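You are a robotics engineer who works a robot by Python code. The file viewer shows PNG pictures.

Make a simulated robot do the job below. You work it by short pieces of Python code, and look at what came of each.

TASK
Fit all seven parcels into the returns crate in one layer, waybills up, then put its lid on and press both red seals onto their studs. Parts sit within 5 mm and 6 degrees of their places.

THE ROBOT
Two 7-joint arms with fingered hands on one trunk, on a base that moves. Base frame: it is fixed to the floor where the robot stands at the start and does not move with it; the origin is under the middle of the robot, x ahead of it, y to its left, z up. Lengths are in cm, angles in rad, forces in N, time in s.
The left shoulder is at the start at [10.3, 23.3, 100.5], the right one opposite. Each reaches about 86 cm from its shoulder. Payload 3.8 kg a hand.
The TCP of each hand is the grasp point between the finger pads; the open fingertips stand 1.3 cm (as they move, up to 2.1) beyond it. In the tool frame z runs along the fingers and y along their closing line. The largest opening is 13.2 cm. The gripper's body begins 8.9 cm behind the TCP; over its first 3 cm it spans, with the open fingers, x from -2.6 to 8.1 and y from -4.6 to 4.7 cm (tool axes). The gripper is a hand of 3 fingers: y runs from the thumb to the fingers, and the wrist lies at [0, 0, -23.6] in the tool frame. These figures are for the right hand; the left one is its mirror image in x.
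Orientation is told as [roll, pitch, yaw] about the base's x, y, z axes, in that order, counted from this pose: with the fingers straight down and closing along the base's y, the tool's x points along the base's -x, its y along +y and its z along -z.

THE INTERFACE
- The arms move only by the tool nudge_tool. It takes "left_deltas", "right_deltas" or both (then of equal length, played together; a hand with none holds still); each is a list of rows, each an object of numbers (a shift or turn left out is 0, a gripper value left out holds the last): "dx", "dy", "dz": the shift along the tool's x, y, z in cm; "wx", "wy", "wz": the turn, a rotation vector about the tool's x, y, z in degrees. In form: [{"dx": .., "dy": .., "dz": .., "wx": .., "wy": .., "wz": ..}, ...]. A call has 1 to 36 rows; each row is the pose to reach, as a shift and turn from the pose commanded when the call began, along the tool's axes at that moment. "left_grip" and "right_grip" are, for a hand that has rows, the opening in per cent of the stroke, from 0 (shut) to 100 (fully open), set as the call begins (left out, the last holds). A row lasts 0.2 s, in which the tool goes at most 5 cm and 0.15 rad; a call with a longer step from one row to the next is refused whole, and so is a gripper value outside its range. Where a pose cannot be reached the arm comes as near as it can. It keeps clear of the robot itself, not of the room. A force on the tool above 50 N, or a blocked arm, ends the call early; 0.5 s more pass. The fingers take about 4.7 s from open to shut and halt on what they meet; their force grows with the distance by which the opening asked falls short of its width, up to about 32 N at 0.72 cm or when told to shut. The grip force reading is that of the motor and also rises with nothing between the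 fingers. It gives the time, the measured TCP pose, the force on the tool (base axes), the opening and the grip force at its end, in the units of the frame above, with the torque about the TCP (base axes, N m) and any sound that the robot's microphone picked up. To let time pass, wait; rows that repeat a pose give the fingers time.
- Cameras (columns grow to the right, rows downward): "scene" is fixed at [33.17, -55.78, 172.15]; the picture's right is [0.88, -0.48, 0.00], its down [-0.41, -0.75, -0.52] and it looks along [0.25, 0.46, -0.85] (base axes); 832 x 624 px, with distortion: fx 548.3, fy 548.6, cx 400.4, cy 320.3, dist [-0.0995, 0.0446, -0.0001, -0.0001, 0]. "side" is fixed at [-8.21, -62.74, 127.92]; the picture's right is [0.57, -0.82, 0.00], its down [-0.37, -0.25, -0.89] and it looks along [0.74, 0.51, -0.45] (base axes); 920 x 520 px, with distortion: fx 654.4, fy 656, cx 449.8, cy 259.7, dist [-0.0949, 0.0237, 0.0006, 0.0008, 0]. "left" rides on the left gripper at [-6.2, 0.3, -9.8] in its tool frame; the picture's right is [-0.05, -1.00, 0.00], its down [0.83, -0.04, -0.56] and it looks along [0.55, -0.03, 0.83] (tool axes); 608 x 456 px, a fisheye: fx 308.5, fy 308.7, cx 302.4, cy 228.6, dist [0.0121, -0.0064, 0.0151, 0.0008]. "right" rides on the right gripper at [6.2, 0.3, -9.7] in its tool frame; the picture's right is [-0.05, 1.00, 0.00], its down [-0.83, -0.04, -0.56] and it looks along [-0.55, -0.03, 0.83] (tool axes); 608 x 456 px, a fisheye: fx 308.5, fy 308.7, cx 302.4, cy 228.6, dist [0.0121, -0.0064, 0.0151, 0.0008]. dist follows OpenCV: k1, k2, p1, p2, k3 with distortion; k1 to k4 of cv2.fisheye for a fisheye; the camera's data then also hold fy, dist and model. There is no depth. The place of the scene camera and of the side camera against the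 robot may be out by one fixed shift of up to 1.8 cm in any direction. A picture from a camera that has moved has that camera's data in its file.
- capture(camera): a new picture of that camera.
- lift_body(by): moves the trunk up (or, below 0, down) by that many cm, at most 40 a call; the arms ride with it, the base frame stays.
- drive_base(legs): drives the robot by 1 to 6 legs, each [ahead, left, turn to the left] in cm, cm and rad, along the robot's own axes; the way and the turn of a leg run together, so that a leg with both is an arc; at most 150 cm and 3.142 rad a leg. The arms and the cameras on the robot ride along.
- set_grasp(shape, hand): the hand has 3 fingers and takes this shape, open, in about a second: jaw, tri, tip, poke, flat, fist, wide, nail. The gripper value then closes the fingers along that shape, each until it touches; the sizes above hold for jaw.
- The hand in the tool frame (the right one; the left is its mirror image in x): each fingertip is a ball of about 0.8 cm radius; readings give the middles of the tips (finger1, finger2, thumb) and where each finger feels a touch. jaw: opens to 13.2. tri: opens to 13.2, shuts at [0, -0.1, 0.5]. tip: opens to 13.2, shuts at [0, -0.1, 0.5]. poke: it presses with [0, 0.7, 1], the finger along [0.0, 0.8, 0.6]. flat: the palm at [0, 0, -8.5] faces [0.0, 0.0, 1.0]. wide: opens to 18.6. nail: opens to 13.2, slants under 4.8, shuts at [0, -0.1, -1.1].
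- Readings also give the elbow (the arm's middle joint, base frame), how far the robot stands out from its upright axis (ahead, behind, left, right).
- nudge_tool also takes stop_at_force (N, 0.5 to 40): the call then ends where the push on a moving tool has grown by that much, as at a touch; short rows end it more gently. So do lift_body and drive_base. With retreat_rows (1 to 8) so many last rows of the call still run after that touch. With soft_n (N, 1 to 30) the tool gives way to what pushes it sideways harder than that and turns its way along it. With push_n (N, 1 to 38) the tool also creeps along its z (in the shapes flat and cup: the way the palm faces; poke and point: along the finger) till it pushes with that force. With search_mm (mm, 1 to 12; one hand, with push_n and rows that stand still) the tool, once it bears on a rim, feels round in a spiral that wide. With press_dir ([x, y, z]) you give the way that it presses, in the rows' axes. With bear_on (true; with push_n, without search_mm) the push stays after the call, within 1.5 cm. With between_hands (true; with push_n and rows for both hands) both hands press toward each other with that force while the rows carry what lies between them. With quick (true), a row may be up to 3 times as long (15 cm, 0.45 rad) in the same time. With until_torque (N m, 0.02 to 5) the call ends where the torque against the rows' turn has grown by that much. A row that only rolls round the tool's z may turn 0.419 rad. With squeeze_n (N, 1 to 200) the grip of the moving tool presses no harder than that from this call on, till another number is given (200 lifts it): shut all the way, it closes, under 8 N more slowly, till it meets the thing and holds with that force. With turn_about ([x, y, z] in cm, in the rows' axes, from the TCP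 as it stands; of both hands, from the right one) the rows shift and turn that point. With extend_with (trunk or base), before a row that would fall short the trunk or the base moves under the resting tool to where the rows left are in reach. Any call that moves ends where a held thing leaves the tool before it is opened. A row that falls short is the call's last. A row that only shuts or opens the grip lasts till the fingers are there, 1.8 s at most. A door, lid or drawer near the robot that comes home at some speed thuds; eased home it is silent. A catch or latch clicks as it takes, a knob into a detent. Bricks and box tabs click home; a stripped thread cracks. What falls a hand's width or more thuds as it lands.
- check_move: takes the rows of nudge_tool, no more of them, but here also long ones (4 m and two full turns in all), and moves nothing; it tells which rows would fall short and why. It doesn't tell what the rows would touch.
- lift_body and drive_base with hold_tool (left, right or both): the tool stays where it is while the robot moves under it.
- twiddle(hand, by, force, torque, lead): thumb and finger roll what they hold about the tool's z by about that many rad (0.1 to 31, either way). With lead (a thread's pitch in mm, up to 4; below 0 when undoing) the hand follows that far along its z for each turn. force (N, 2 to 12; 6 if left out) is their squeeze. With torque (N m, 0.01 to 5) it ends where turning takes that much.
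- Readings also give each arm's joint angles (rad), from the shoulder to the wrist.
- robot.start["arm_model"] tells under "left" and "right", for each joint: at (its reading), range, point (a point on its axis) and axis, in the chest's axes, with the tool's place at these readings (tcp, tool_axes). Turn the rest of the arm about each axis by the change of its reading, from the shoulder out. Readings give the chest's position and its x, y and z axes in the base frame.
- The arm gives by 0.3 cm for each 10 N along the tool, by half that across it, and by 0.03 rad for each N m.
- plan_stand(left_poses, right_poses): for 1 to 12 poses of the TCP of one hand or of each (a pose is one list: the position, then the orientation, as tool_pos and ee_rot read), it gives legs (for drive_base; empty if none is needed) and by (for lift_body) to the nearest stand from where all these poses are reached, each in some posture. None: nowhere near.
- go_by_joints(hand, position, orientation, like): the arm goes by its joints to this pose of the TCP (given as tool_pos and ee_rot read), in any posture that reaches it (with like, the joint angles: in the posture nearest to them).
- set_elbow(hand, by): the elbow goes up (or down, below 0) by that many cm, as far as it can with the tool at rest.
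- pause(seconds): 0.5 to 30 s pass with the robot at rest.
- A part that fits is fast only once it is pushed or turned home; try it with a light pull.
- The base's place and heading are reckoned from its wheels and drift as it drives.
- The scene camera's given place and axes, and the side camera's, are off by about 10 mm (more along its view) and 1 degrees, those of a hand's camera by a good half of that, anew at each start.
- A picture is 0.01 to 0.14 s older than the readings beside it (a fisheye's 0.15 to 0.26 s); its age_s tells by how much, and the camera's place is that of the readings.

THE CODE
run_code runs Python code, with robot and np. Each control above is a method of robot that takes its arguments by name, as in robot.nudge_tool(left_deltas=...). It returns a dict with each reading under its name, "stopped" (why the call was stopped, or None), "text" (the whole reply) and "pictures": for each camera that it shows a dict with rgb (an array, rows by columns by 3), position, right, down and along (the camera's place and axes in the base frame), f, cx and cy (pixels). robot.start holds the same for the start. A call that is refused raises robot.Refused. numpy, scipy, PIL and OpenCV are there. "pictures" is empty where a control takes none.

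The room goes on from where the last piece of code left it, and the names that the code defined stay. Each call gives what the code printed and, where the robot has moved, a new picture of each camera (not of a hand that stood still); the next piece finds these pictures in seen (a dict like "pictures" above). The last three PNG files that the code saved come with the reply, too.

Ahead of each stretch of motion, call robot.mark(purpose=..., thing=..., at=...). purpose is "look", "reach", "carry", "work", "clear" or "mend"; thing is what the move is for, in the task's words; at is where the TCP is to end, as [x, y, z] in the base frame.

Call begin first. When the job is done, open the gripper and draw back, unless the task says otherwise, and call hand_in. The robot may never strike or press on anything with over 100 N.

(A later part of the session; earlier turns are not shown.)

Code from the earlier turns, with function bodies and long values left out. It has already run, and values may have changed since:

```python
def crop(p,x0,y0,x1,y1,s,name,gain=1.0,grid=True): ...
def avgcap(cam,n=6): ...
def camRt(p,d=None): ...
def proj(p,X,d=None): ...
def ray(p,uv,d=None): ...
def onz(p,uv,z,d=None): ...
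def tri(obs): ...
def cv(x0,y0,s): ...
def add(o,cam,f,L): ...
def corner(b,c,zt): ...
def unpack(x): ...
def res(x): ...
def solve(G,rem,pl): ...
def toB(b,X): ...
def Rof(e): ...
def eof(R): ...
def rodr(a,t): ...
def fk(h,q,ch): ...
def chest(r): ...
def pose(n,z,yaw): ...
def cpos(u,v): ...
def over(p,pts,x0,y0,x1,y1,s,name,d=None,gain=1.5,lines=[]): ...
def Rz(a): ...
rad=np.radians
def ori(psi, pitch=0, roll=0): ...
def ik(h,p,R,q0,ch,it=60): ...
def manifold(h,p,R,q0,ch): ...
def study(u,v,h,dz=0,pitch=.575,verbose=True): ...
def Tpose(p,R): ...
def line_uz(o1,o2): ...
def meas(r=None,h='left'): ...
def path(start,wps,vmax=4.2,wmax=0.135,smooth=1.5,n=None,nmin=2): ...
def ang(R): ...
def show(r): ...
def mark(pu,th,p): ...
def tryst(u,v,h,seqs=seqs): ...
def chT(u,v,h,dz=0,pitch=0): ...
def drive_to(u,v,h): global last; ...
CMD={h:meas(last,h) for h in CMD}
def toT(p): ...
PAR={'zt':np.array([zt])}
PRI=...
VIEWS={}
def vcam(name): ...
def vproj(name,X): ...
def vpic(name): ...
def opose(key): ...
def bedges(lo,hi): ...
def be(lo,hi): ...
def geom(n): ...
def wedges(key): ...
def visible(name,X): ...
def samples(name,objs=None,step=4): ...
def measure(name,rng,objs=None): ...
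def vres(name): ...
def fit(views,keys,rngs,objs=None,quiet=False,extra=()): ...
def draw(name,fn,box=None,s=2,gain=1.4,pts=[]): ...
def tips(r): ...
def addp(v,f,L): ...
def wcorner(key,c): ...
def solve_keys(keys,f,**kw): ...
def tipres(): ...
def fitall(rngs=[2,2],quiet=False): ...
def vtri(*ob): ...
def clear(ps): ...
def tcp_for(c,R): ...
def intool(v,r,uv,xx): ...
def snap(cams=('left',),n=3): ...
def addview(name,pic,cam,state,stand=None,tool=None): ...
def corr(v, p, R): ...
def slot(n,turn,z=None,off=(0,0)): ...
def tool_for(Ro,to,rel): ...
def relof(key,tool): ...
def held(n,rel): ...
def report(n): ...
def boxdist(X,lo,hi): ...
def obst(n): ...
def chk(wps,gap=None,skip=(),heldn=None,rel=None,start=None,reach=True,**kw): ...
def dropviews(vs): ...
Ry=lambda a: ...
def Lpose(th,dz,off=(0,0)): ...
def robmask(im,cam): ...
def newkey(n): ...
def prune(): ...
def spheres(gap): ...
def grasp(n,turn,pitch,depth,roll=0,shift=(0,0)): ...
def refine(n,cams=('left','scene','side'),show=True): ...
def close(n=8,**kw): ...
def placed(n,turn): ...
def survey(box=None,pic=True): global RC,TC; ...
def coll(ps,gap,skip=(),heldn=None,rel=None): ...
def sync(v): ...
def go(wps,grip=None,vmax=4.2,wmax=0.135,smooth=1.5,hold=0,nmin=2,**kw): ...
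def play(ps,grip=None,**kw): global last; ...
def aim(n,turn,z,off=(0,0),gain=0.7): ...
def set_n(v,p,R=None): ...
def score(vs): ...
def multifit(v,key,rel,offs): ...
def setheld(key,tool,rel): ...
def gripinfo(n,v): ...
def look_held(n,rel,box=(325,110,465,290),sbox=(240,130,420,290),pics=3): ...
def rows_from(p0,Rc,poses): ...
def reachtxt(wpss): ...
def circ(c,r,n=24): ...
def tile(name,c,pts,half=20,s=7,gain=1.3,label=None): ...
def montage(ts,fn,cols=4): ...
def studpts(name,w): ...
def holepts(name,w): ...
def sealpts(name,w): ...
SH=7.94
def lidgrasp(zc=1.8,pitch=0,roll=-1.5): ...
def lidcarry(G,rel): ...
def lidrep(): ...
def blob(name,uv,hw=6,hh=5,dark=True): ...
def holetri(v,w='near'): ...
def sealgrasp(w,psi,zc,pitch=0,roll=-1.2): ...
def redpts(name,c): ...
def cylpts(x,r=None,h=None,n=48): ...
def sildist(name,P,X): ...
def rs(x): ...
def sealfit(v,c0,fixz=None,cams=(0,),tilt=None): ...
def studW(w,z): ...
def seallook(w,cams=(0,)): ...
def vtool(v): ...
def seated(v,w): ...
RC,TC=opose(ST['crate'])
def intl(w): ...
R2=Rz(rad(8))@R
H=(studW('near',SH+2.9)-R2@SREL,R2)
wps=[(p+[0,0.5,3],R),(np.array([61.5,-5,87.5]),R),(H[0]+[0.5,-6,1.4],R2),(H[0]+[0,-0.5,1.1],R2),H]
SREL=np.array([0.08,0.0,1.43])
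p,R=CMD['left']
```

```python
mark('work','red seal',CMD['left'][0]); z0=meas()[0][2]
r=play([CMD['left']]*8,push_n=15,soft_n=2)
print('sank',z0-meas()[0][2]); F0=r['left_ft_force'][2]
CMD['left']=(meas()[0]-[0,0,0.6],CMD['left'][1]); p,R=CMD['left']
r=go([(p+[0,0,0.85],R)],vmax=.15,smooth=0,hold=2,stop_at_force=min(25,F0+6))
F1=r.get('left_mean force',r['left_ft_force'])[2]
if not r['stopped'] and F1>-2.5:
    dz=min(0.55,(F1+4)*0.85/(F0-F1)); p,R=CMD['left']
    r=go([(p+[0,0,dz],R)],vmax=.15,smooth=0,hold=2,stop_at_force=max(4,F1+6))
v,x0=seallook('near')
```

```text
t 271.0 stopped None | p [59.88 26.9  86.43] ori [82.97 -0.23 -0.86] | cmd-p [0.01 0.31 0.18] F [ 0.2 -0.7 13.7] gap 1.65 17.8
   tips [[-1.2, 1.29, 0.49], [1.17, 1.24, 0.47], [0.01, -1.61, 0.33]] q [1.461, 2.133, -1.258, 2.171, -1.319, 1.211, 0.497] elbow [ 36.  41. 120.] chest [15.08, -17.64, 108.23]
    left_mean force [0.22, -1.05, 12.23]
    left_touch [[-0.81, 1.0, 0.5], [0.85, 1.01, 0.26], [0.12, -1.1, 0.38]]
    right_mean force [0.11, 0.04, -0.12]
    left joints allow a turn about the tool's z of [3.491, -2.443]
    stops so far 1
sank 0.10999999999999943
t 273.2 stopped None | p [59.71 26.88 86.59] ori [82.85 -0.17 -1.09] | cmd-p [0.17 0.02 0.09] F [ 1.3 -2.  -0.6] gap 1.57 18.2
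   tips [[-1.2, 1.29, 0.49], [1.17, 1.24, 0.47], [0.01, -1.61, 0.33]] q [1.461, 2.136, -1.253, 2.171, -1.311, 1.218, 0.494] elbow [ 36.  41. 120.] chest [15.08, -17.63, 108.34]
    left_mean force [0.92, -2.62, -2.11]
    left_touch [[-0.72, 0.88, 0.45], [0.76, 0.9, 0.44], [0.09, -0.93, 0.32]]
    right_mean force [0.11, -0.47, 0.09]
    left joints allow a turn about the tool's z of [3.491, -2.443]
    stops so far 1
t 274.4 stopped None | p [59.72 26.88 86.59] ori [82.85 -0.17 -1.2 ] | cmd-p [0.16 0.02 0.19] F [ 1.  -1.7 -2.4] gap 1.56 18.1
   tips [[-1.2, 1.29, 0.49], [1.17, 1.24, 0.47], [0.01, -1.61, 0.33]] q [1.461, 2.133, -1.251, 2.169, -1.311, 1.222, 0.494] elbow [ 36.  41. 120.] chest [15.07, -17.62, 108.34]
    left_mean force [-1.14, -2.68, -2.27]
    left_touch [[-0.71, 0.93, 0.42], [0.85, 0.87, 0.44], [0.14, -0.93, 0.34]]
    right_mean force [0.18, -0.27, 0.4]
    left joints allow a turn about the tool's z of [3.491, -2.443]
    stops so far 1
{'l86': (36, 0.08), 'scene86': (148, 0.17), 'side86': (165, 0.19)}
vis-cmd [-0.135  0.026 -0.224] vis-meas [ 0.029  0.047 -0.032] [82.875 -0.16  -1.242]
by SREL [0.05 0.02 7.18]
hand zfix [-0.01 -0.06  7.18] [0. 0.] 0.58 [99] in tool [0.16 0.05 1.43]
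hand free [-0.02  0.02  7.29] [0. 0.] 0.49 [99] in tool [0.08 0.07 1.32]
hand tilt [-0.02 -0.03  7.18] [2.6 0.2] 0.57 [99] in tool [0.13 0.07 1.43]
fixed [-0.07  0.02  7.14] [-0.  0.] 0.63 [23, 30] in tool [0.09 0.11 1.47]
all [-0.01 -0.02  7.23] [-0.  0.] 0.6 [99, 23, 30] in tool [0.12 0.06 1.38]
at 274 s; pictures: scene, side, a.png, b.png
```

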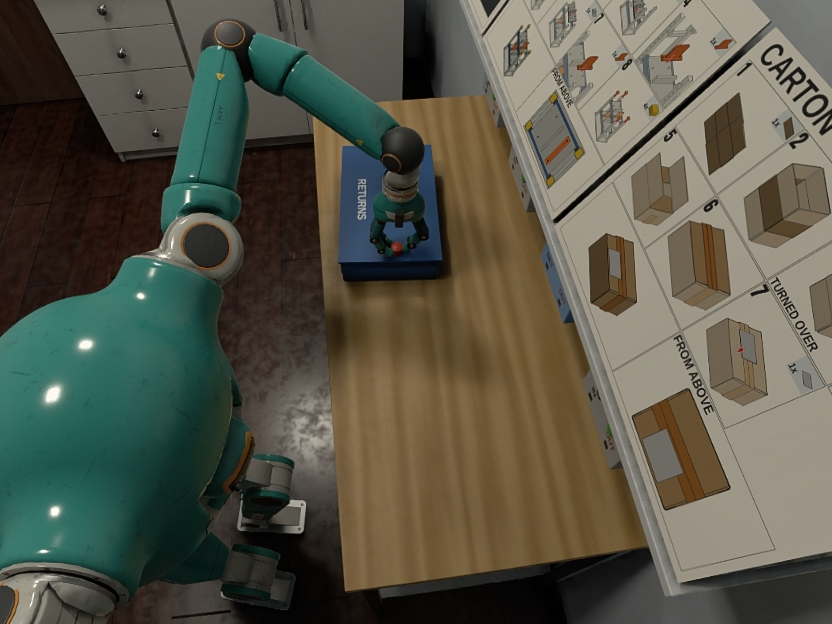

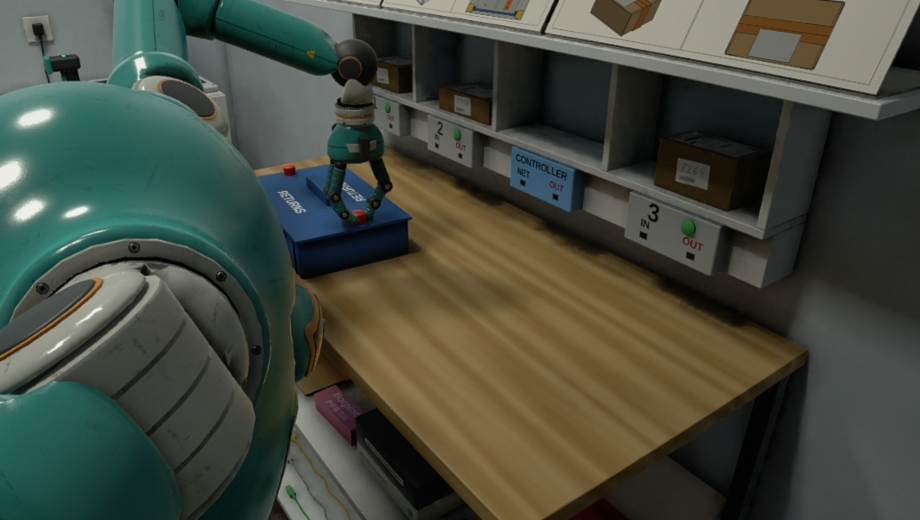

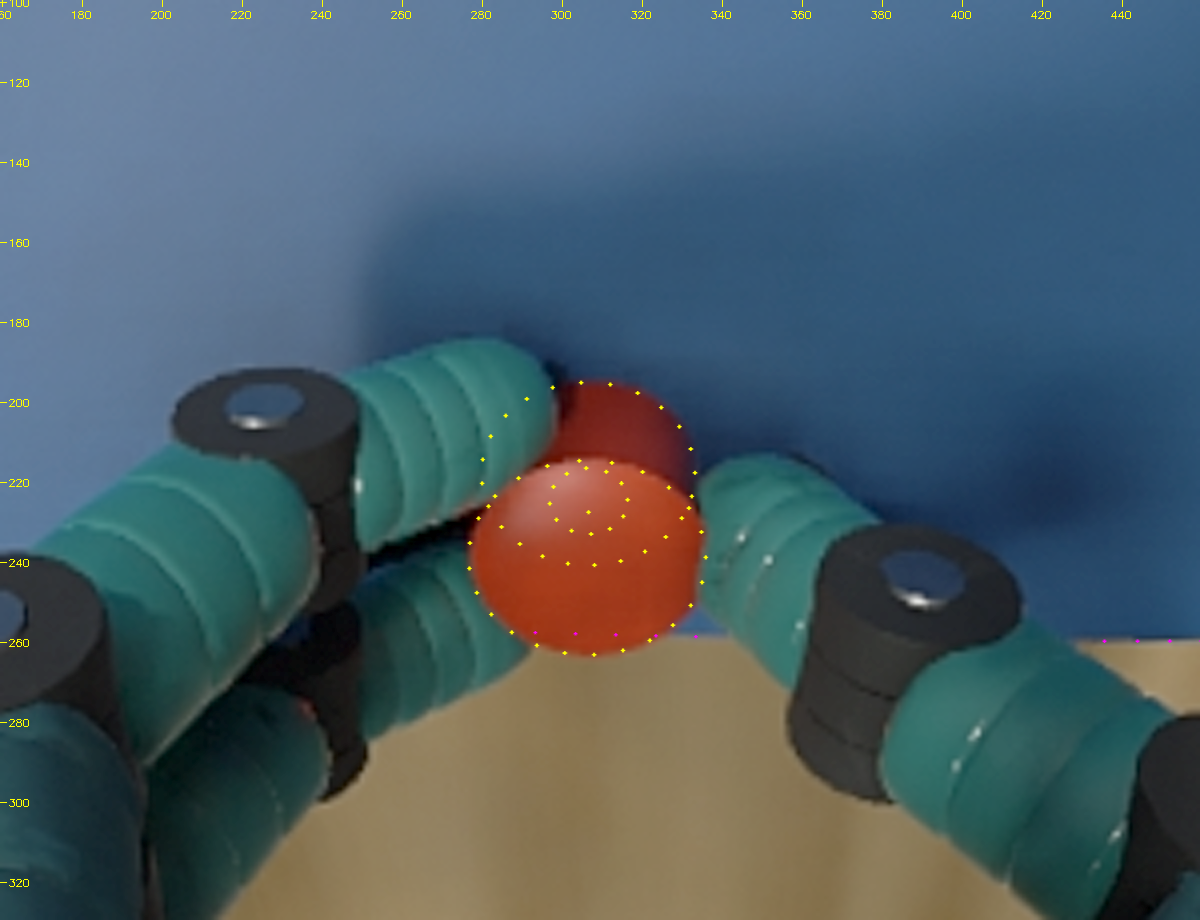

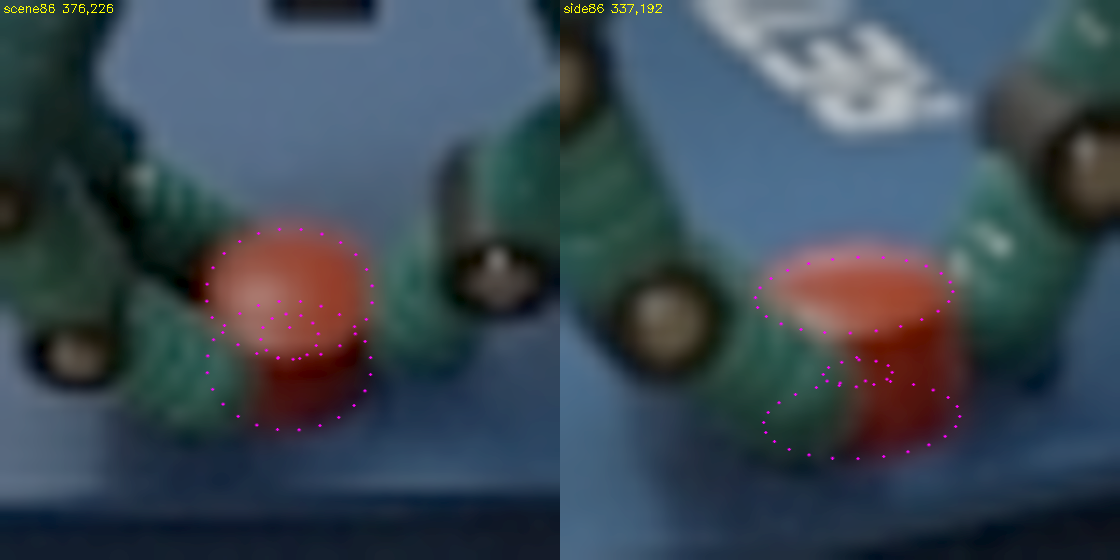

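```python
p,R=CMD['left']; q=p-[0,0,0.1]
end=(np.array([58.5,13,100.]),ori(75,12,0))
wps=[(p+[0,0,4],R),end]
chk(wps,gap=6,vmax=2.6)
mark('clear','red seal',end[0])
r=play([(q,R)]*3+path((q,R),wps,2.6,0.135,1.5),grip=50)
kl=newkey('lid'); PRI[kl]=(PAR[kl].copy(),[.2,.2,.02,.2,.02,.02])
v=snap(('left','scene','side')); fit(v,['n.'+v[0]],[8,5],quiet=True); fit(v,[kl,'n.'+v[0]],[5,3,2]); lidrep(); report('lid')
for w in ('far','near'):
    x,e,n=sealfit(v,studW(w,7.1),cams=(1,2)); print(w,'seal off stud, bottom height',(RC.T@(x[:3]-studW(w,0))).round(2),round(e,2),n)
crop(VIEWS[v[1]]['p'],325,130,465,290,7,'b.png',1.3); crop(VIEWS[v[2]]['p'],240,140,425,290,6,'c.png',1.3)
```

```text
10 {'hand-crate': (1.15, 0), 'hand-lid': (0.36, 0), 'hand-white': (1.75, 0), 'hand-big': (1.6, 0), 'hand-yellow': (1.92, 0)} every row is in reach
t 277.6 stopped None | p [ 58.49  12.9  100.1 ] ori [75.06 11.97 -0.11] | cmd-p [ 0.01  0.1  -0.1 ] F [-0.1 -1.7 -0.2] gap 6.49 0.1
   tips [[-1.19, 4.07, 0.5], [1.19, 3.99, 0.56], [-0.03, -4.18, 0.37]] q [1.66, 1.96, -0.86, 2.182, -0.96, 1.539, 0.693] elbow [ 40.  40. 119.] chest [15.06, -17.6, 108.35]
    left joints allow a turn about the tool's z of [3.665, -2.269]
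    stops so far 1
{'scene87': (122, 0.15), 'side87': (174, 0.16)}
lid.k78 [59.708 41.327  1.479 84.476 -0.003 -0.001] +- [0.03  0.067 0.003 0.036 0.002 0.003]
far hole-stud [-0.    0.08] z 6.49
near hole-stud [0.02 0.13] z 6.57
lid off [0.01 0.1 ] z 6.53 yaw 0.04 lean(u,v) [-0.1  0.2]
far seal off stud, bottom height [-0.1  -0.01  7.18] 0.79 [31, 34]
near seal off stud, bottom height [0.01 0.   7.18] 0.45 [37, 44]
at 278 s; pictures: scene, left, side, b.png, c.png
```

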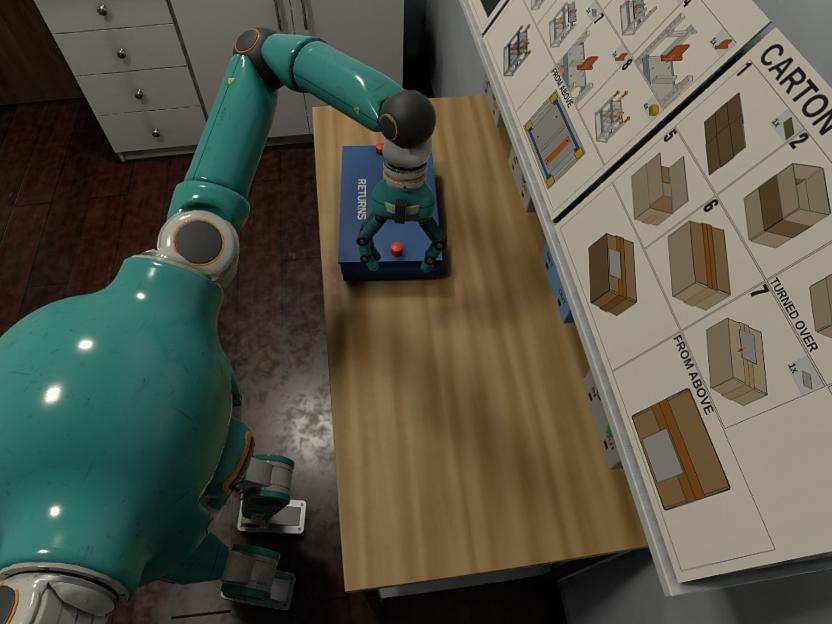

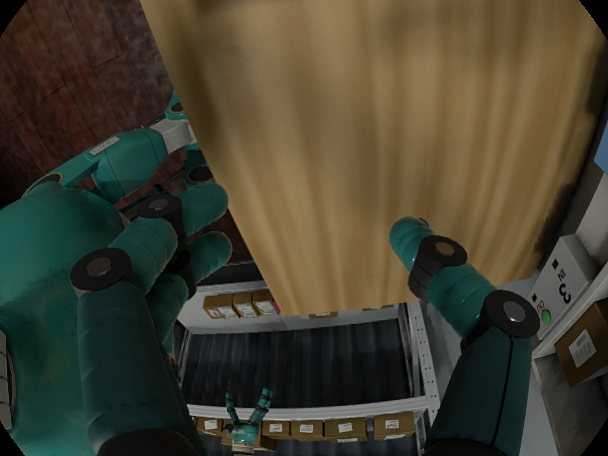

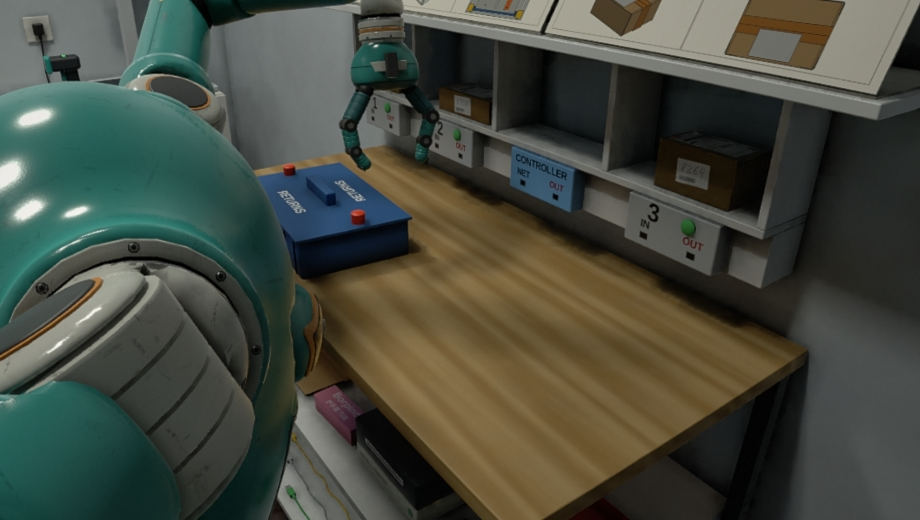

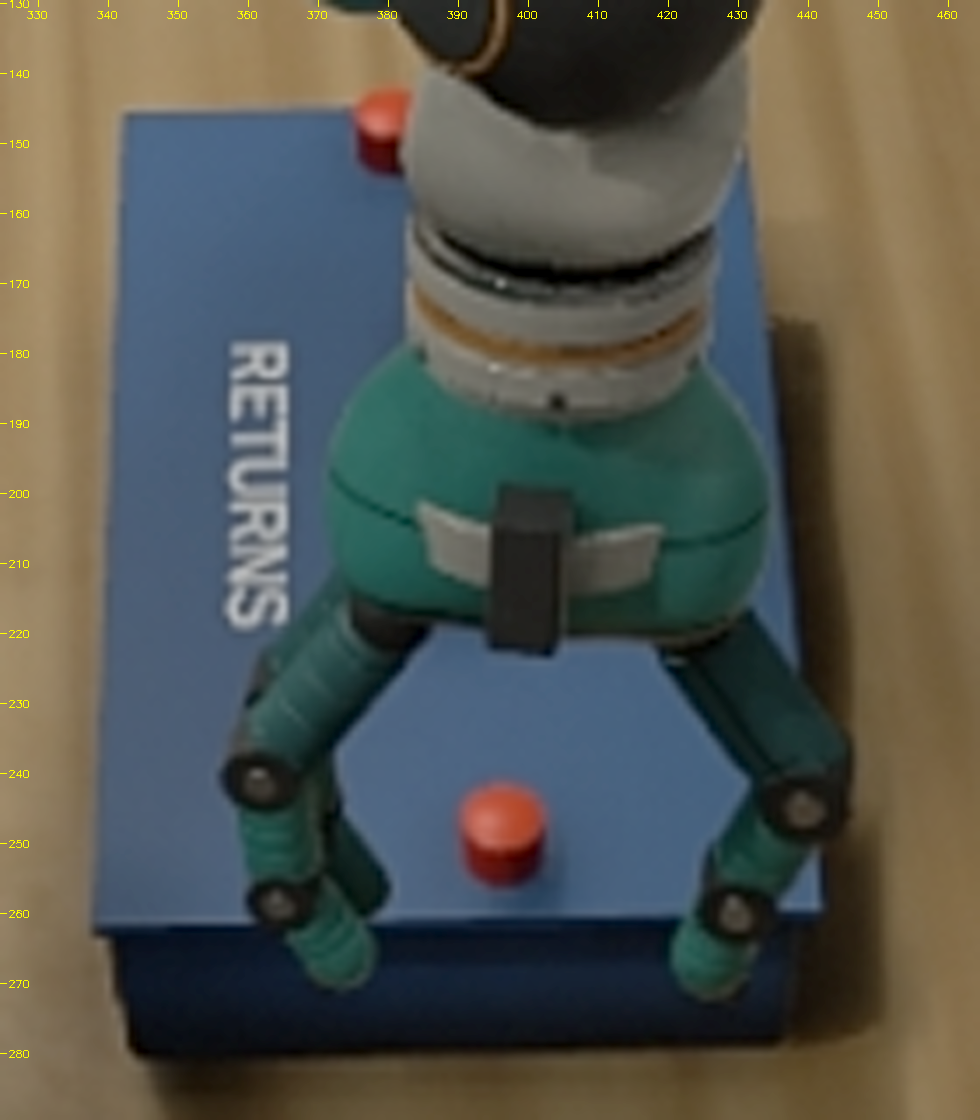

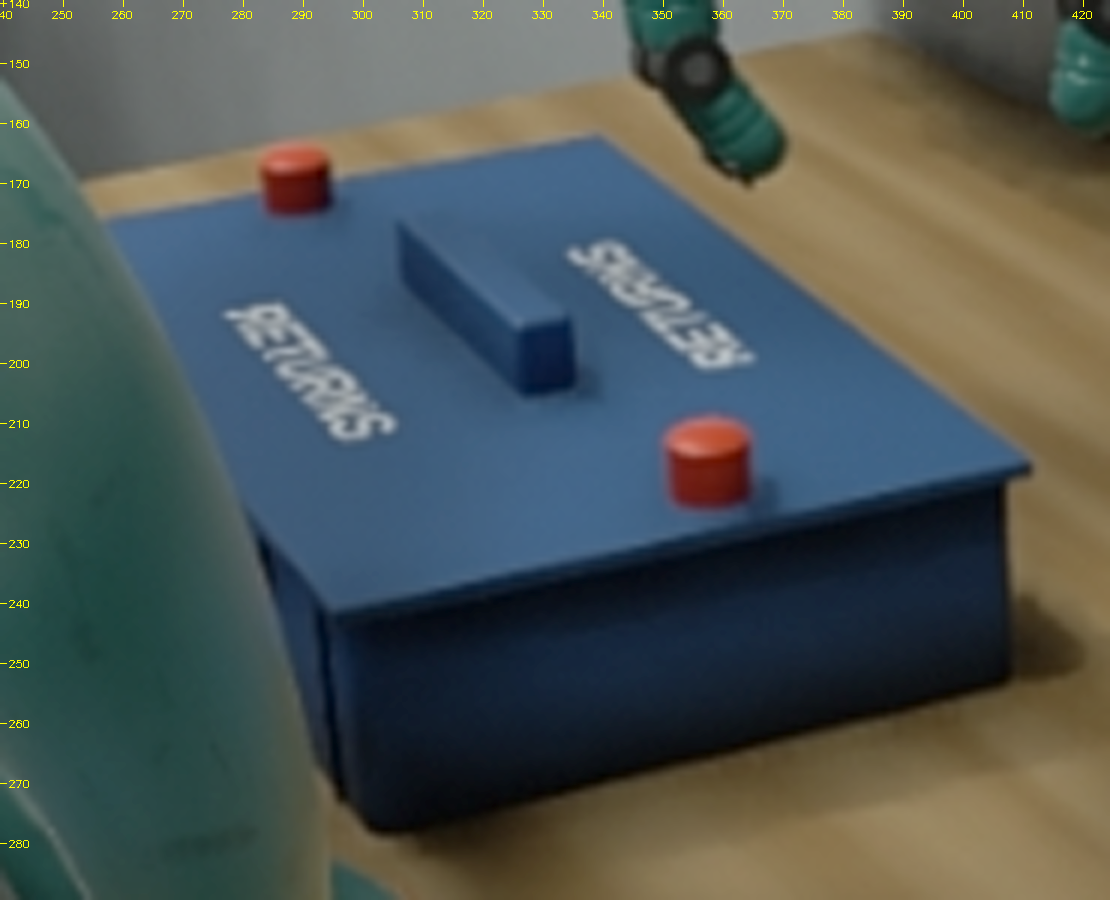

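Request:
hand_in()

```text
Handed in.
```

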